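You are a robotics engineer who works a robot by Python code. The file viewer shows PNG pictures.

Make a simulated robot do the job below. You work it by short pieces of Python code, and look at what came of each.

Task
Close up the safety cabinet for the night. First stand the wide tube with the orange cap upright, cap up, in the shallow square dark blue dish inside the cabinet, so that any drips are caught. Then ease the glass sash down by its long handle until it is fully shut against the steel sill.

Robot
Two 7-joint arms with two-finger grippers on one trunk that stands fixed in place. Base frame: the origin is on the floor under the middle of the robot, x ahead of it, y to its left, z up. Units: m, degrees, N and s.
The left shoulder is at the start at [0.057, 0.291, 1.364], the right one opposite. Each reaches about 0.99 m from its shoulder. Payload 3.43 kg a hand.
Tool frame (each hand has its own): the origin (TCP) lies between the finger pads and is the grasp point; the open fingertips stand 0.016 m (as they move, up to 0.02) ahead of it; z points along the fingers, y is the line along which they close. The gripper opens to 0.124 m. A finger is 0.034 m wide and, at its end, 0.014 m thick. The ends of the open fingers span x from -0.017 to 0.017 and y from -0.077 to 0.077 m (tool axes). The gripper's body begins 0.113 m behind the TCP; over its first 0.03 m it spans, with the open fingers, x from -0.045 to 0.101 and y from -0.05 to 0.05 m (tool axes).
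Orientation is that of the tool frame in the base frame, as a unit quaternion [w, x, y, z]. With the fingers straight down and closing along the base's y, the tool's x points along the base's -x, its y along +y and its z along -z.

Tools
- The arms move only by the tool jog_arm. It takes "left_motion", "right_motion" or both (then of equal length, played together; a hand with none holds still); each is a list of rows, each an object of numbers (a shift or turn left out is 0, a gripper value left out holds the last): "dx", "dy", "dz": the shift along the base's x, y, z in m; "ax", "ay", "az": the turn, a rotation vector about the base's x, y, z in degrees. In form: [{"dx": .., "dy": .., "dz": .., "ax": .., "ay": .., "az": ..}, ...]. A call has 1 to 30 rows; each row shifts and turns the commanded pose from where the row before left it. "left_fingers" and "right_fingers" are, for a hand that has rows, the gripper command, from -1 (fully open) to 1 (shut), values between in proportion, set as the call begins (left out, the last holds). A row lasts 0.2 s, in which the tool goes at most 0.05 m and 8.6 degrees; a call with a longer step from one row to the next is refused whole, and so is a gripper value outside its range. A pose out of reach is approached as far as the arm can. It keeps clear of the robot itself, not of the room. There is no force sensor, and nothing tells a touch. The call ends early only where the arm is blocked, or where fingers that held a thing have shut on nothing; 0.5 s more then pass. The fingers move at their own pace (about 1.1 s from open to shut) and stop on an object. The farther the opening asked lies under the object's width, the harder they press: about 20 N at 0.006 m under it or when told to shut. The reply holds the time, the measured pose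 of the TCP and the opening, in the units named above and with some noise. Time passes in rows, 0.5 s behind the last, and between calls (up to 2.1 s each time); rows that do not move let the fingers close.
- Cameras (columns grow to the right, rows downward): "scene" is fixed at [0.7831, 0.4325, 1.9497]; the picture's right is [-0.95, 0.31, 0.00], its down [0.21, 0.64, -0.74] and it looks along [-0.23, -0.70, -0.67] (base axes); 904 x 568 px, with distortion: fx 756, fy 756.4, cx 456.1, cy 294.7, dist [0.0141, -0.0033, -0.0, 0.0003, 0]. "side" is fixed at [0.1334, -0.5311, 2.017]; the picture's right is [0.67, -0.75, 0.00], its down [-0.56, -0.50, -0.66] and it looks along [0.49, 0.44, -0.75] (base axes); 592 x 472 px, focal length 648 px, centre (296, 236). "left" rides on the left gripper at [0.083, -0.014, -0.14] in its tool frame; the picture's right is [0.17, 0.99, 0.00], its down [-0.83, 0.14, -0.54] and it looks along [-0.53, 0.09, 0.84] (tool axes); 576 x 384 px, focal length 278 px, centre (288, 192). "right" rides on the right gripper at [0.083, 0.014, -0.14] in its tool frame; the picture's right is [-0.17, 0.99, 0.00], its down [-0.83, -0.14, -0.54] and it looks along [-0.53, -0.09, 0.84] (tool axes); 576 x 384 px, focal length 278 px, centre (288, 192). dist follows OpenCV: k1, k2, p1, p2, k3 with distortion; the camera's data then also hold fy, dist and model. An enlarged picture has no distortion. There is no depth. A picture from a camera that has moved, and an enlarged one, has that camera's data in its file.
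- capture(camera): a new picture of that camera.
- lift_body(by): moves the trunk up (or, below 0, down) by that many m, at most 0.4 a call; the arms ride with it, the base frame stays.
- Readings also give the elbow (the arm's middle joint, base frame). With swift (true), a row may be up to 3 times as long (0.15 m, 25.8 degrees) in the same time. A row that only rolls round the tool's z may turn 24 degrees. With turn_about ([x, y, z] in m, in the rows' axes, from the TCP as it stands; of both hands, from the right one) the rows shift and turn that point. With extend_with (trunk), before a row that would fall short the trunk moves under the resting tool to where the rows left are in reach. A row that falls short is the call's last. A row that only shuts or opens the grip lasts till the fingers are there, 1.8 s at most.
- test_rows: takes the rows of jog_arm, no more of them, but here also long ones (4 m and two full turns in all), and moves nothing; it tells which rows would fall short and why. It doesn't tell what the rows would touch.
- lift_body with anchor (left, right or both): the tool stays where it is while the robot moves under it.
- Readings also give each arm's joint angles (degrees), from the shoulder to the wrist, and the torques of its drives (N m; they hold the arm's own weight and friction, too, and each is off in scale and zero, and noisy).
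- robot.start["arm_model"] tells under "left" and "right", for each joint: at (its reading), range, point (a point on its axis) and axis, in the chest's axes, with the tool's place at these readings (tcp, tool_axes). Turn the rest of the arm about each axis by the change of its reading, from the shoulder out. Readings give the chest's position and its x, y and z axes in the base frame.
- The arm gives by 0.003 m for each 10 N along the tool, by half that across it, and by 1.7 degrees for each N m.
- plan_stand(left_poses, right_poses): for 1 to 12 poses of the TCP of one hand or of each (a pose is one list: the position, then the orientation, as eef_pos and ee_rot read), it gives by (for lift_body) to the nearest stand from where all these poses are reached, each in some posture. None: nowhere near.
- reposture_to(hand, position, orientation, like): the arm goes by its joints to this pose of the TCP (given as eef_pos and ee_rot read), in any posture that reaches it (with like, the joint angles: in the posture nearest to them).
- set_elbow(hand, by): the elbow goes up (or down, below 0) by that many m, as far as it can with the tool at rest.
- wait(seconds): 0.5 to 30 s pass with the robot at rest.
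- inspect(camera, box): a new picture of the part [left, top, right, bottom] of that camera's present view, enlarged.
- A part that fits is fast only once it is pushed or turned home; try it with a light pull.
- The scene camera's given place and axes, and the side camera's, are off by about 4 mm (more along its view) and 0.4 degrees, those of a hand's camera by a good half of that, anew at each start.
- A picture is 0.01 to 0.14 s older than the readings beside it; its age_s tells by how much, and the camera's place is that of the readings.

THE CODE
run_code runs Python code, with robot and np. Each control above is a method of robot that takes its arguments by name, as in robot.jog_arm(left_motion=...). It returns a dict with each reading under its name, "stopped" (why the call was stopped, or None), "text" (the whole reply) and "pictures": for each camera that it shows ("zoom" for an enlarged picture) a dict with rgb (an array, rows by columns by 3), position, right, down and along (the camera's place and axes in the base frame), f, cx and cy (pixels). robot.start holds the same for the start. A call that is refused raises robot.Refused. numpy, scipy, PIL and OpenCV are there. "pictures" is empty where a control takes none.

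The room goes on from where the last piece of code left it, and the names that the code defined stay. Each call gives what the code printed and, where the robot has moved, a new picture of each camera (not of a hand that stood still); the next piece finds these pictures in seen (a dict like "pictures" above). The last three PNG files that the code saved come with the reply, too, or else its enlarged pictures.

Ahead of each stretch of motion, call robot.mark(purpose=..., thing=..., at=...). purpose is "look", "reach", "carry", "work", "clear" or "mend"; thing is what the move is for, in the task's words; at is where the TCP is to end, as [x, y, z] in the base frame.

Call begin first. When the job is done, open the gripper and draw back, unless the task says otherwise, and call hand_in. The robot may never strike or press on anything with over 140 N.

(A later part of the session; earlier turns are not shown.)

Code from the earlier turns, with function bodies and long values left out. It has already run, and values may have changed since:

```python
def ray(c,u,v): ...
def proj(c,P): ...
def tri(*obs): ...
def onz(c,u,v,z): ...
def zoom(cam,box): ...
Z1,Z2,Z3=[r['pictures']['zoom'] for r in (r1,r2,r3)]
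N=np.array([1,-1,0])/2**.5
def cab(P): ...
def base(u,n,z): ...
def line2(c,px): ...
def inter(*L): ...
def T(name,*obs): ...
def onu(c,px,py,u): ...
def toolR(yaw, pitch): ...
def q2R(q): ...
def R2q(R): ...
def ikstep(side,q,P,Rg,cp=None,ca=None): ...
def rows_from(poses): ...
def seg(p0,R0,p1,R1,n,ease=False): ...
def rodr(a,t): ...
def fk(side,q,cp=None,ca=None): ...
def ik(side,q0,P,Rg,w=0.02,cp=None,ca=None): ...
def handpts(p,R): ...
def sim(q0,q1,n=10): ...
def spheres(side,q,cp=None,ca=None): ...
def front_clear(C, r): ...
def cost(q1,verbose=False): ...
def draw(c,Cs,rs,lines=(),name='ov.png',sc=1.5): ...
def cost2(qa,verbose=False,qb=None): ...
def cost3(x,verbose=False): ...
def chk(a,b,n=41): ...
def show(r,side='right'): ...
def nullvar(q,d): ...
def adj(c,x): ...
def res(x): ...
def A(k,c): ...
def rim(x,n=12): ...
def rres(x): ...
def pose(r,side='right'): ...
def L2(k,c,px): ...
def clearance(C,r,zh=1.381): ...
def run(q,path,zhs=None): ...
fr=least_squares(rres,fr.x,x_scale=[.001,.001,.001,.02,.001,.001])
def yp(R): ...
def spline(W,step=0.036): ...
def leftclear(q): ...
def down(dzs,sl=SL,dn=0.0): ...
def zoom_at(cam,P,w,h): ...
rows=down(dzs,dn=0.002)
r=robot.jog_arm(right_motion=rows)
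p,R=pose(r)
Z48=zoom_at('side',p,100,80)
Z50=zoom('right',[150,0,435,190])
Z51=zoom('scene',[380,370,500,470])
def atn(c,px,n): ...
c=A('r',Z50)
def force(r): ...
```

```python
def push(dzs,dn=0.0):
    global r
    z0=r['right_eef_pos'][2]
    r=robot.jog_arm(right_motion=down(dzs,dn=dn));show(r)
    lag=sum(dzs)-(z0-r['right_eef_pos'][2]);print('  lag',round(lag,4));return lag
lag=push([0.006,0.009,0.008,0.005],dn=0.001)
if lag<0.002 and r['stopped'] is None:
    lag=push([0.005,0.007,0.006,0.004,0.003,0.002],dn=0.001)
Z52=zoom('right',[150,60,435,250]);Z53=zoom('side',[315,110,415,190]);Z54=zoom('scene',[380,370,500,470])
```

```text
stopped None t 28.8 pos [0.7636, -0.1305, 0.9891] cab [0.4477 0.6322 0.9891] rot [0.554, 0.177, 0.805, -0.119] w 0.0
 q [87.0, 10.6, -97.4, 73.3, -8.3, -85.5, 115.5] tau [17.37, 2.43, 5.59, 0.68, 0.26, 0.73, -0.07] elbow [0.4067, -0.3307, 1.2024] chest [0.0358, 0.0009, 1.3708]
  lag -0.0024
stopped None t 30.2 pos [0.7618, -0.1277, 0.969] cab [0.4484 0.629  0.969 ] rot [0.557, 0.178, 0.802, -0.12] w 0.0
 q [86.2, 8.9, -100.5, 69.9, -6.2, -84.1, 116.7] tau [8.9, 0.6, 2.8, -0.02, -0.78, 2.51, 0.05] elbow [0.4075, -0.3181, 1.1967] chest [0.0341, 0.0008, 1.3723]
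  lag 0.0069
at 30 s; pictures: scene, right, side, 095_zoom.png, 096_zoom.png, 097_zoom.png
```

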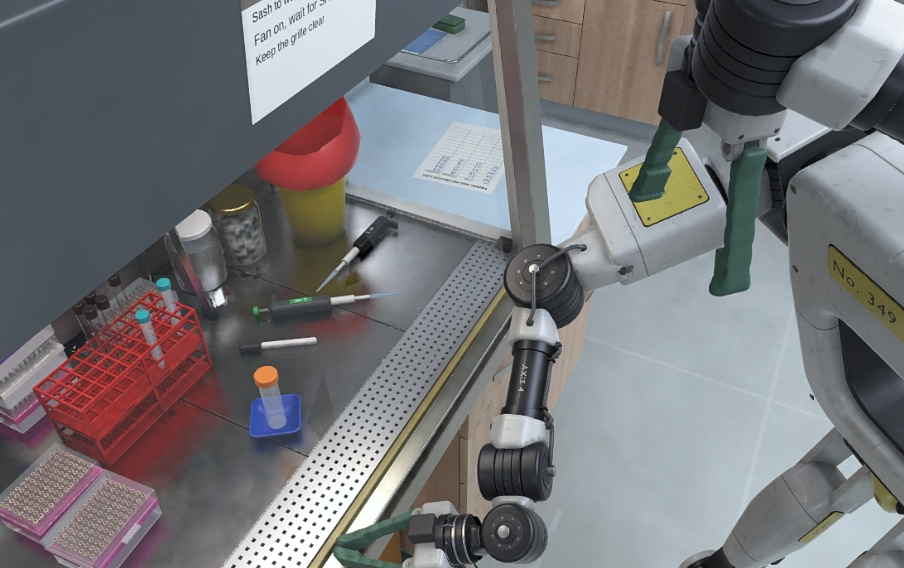

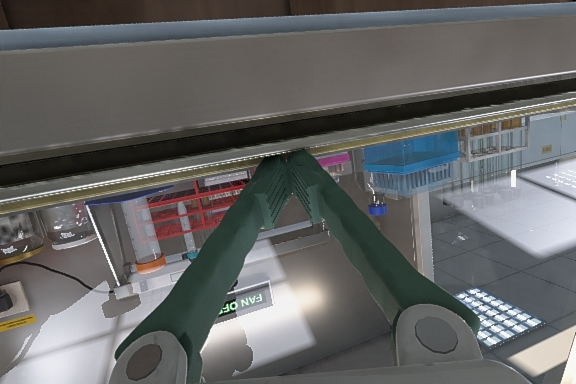

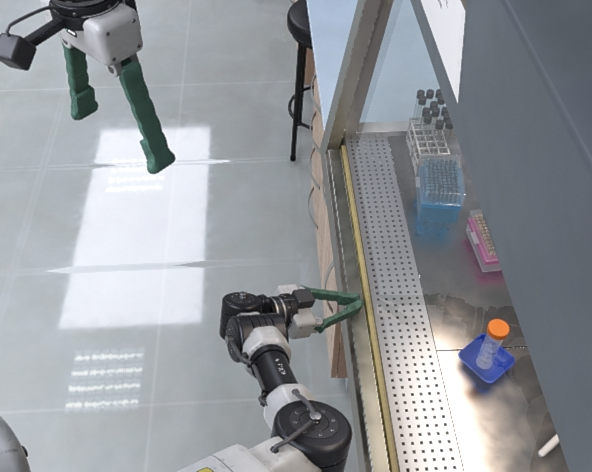

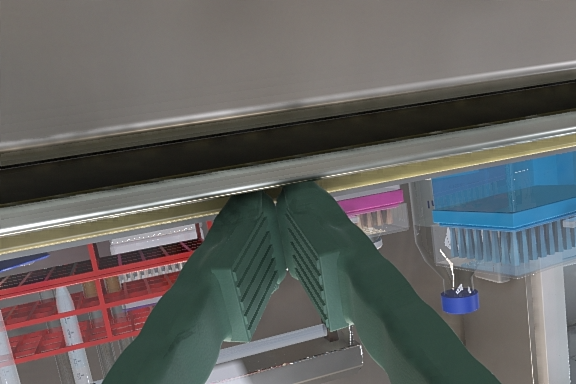

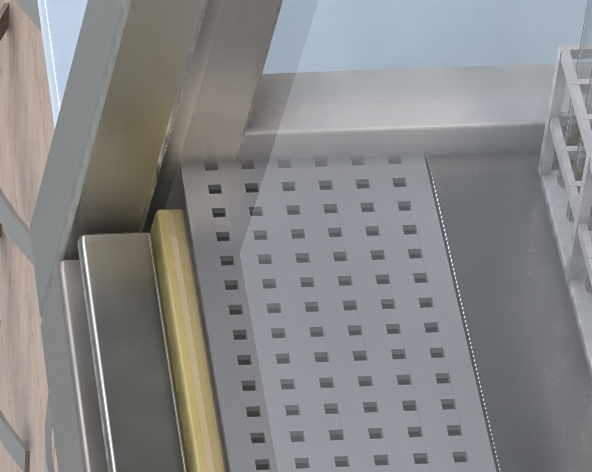

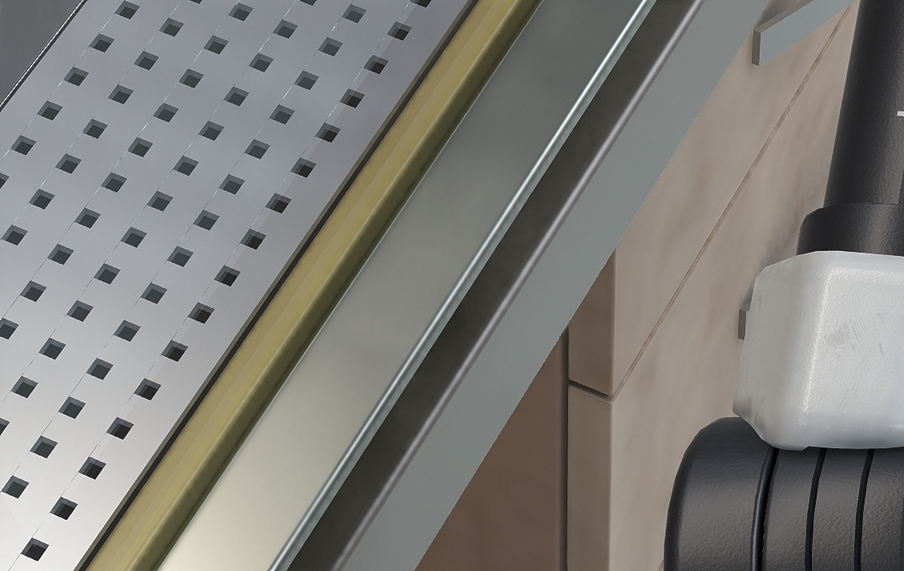

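```python
Z55=zoom('right',[240,95,336,159])
p,R=pose(r);c0=cab(p)
offs=[(0,0,0),(0,-0.001,0.014),(0,-0.012,0.032),(0,-0.038,0.05),(0,-0.07,0.066),(0,-0.104,0.08),(0,-0.13,0.09),(0,-0.142,0.094)]
path=[(base(*(c0+o)),R) for o in offs];rows=rows_from(path)
q2,mc2,mj2,me2,dq2=run(np.array(r['right_joint angles']),path,[0.943]*len(path));print(q2.round(0),mc2.round(3),mj2,me2)
t=robot.test_rows(right_motion=rows)['text'];print(t)
if 'every row' in t and mc2[:6].min()>0.03:
    robot.mark(purpose='clear',thing='long handle of the glass sash',at=path[-1][0].tolist())
    r=robot.jog_arm(right_motion=rows[:2]);show(r)
    r=robot.jog_arm(right_motion=rows[2:],right_fingers=-1);show(r)
    Z56=zoom('scene',[380,370,500,470]);Z57=zoom('side',[435,305,545,395])
    print('ledge',inter(L2('sc',Z54,[(271,570),(643,0)]),L2('sd',Z53,[(85,238),(108,470)])))
    print('shift of ledge picture',np.abs(Z56['rgb'][300:,:420].astype(float)-Z54['rgb'][300:,:420]).mean())
```

```text
[  85.    3.  -91.   88.  -10. -108.  111.] [ 0.107  0.168  0.168  0.178  0.075  0.123  0.008 -0.014] 6.829652222077115 4.339057641435703e-05
every row is in reach
stopped None t 31.2 pos [0.7566, -0.1216, 0.9906] cab [0.449  0.621  0.9906] rot [0.551, 0.176, 0.806, -0.122] w 0.0
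 q [86.5, 10.2, -97.1, 74.7, -7.5, -87.5, 114.2] tau [25.93, -2.99, 9.25, 2.77, 1.41, -0.46, -0.06] elbow [0.4053, -0.328, 1.1988] chest [0.0385, 0.0003, 1.3713]
stopped None t 32.6 pos [0.6631, -0.0307, 1.0524] cab [0.4472 0.4906 1.0524] rot [0.551, 0.179, 0.806, -0.123] w 0.1236
 q [84.6, 3.5, -91.7, 87.2, -7.9, -107.2, 109.9] tau [23.27, -4.76, 10.12, 3.81, 1.02, -0.36, -0.03] elbow [0.401, -0.2839, 1.1938] chest [0.0378, 0.0008, 1.3713]
ledge (array([0.6221, 0.9568]), [0.0, 0.0])
shift of ledge picture 1.9645844315586014
at 33 s; pictures: scene, right, left, side, 099_zoom.png, 103_zoom.png, 104_zoom.png
```

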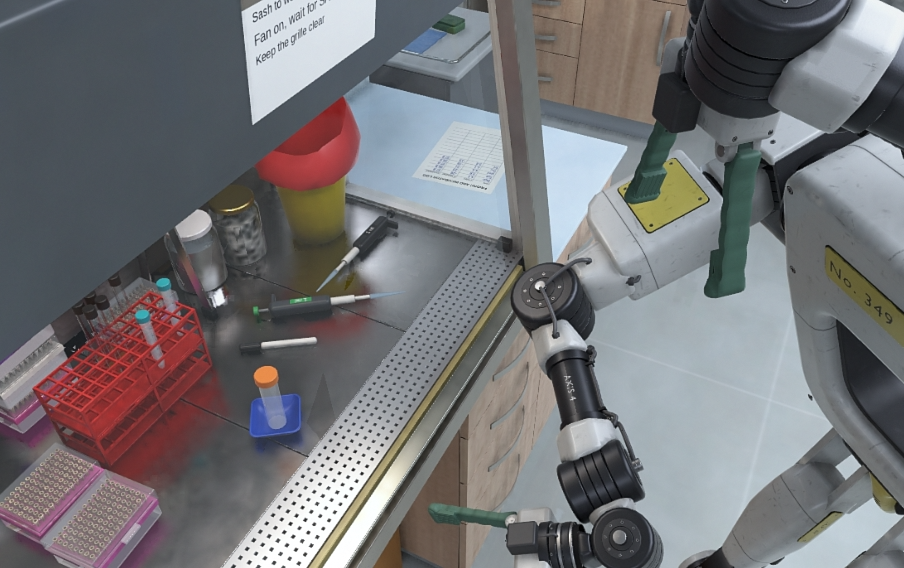

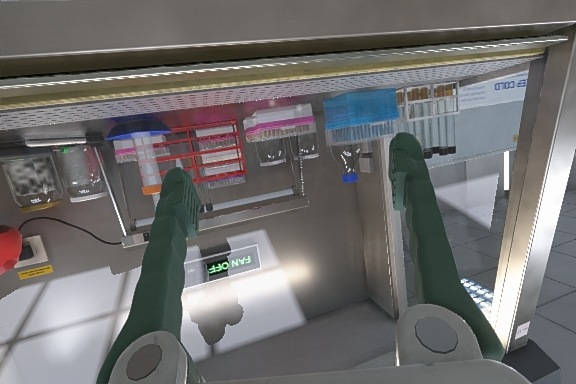

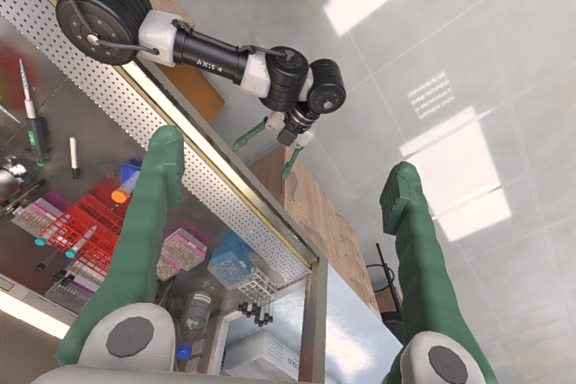

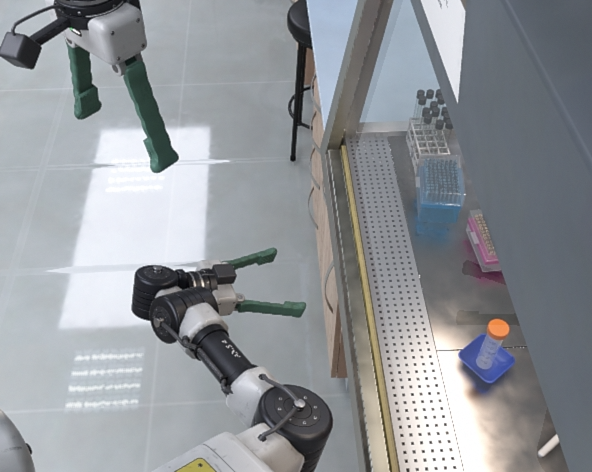

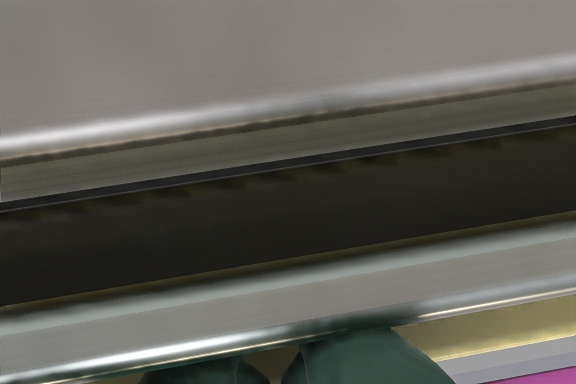

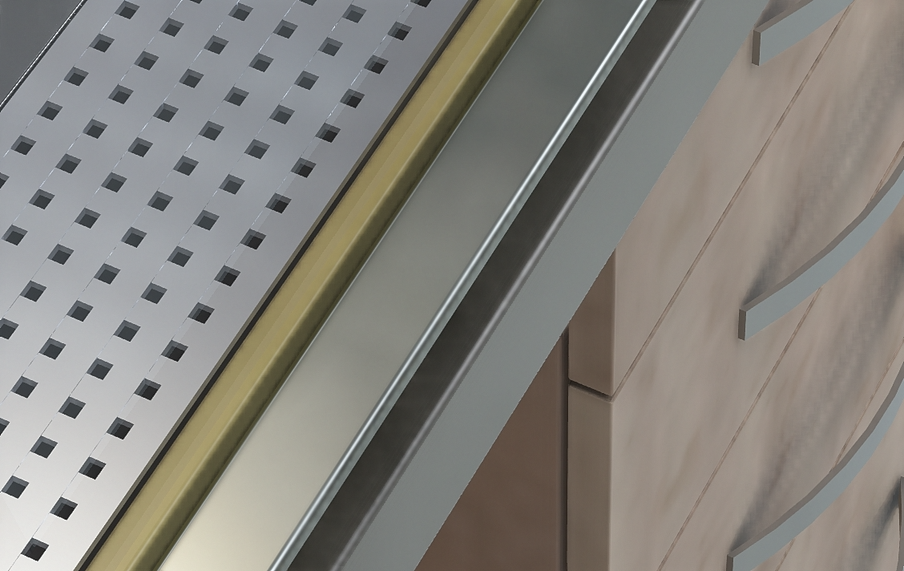

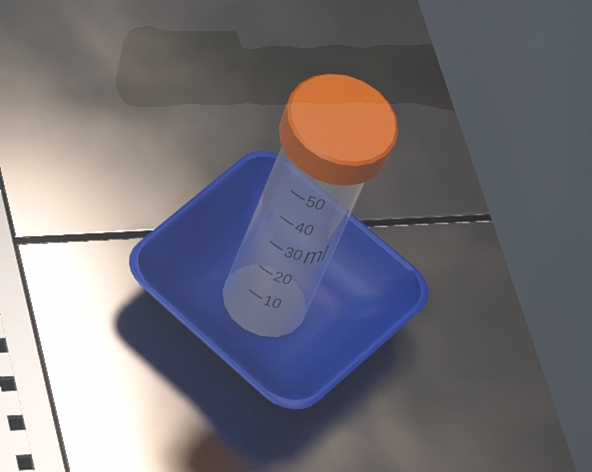

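```python
c=A('r',Z55)
print('sash bottom',atn(c,(288,166),0.652),'sill back',atn(c,(288,157),0.678),'sill front',atn(c,(288,118),0.619))
Z58=zoom('scene',[225,355,335,455])
b=T('base',(A('sc',Z58),437,382),(A('sd',Z57),265,299));t=T('cap',(A('sc',Z58),370,109),(A('sd',Z57),343,119))
print('lean',np.degrees(np.arctan2(np.linalg.norm((t-b)[:2]),(t-b)[2])),'off centre',np.linalg.norm(b[:2]-fr.x[:2]))
```

```text
sash bottom [0.4628 0.652  0.9315] sill back [0.471  0.678  0.9293] sill front [0.4532 0.619  0.9287]
base [ 0.8226 -0.3864  0.9638] [0.3084 0.8549 0.9638] [0.0003, 0.0003]
cap [ 0.8218 -0.3868  1.0799] [0.3076 0.8546 1.0799] [0.0003, 0.0003]
lean 0.4263483416416654 off centre 0.0011729266173181583
at 33 s; pictures: 106_zoom.png
```

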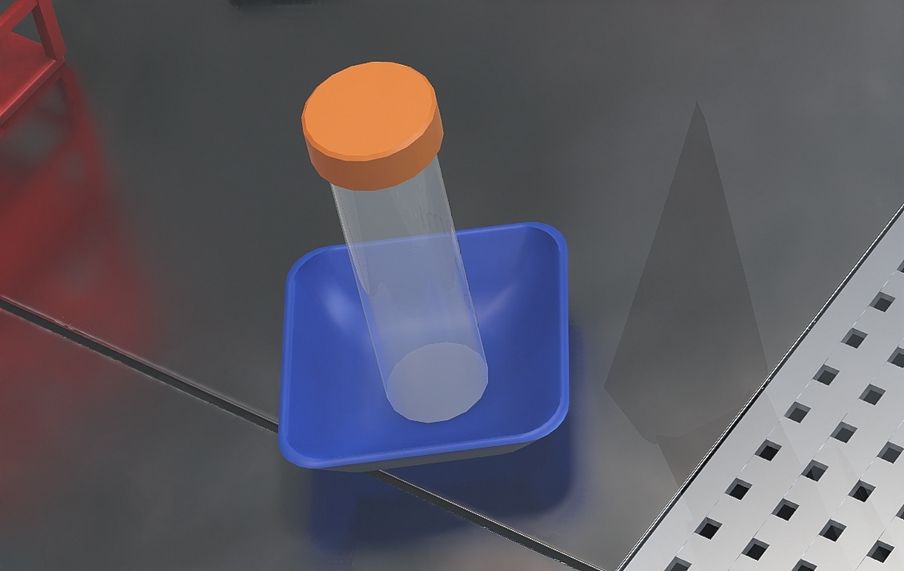

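Request:
hand_in()

```text
Handed in.
```

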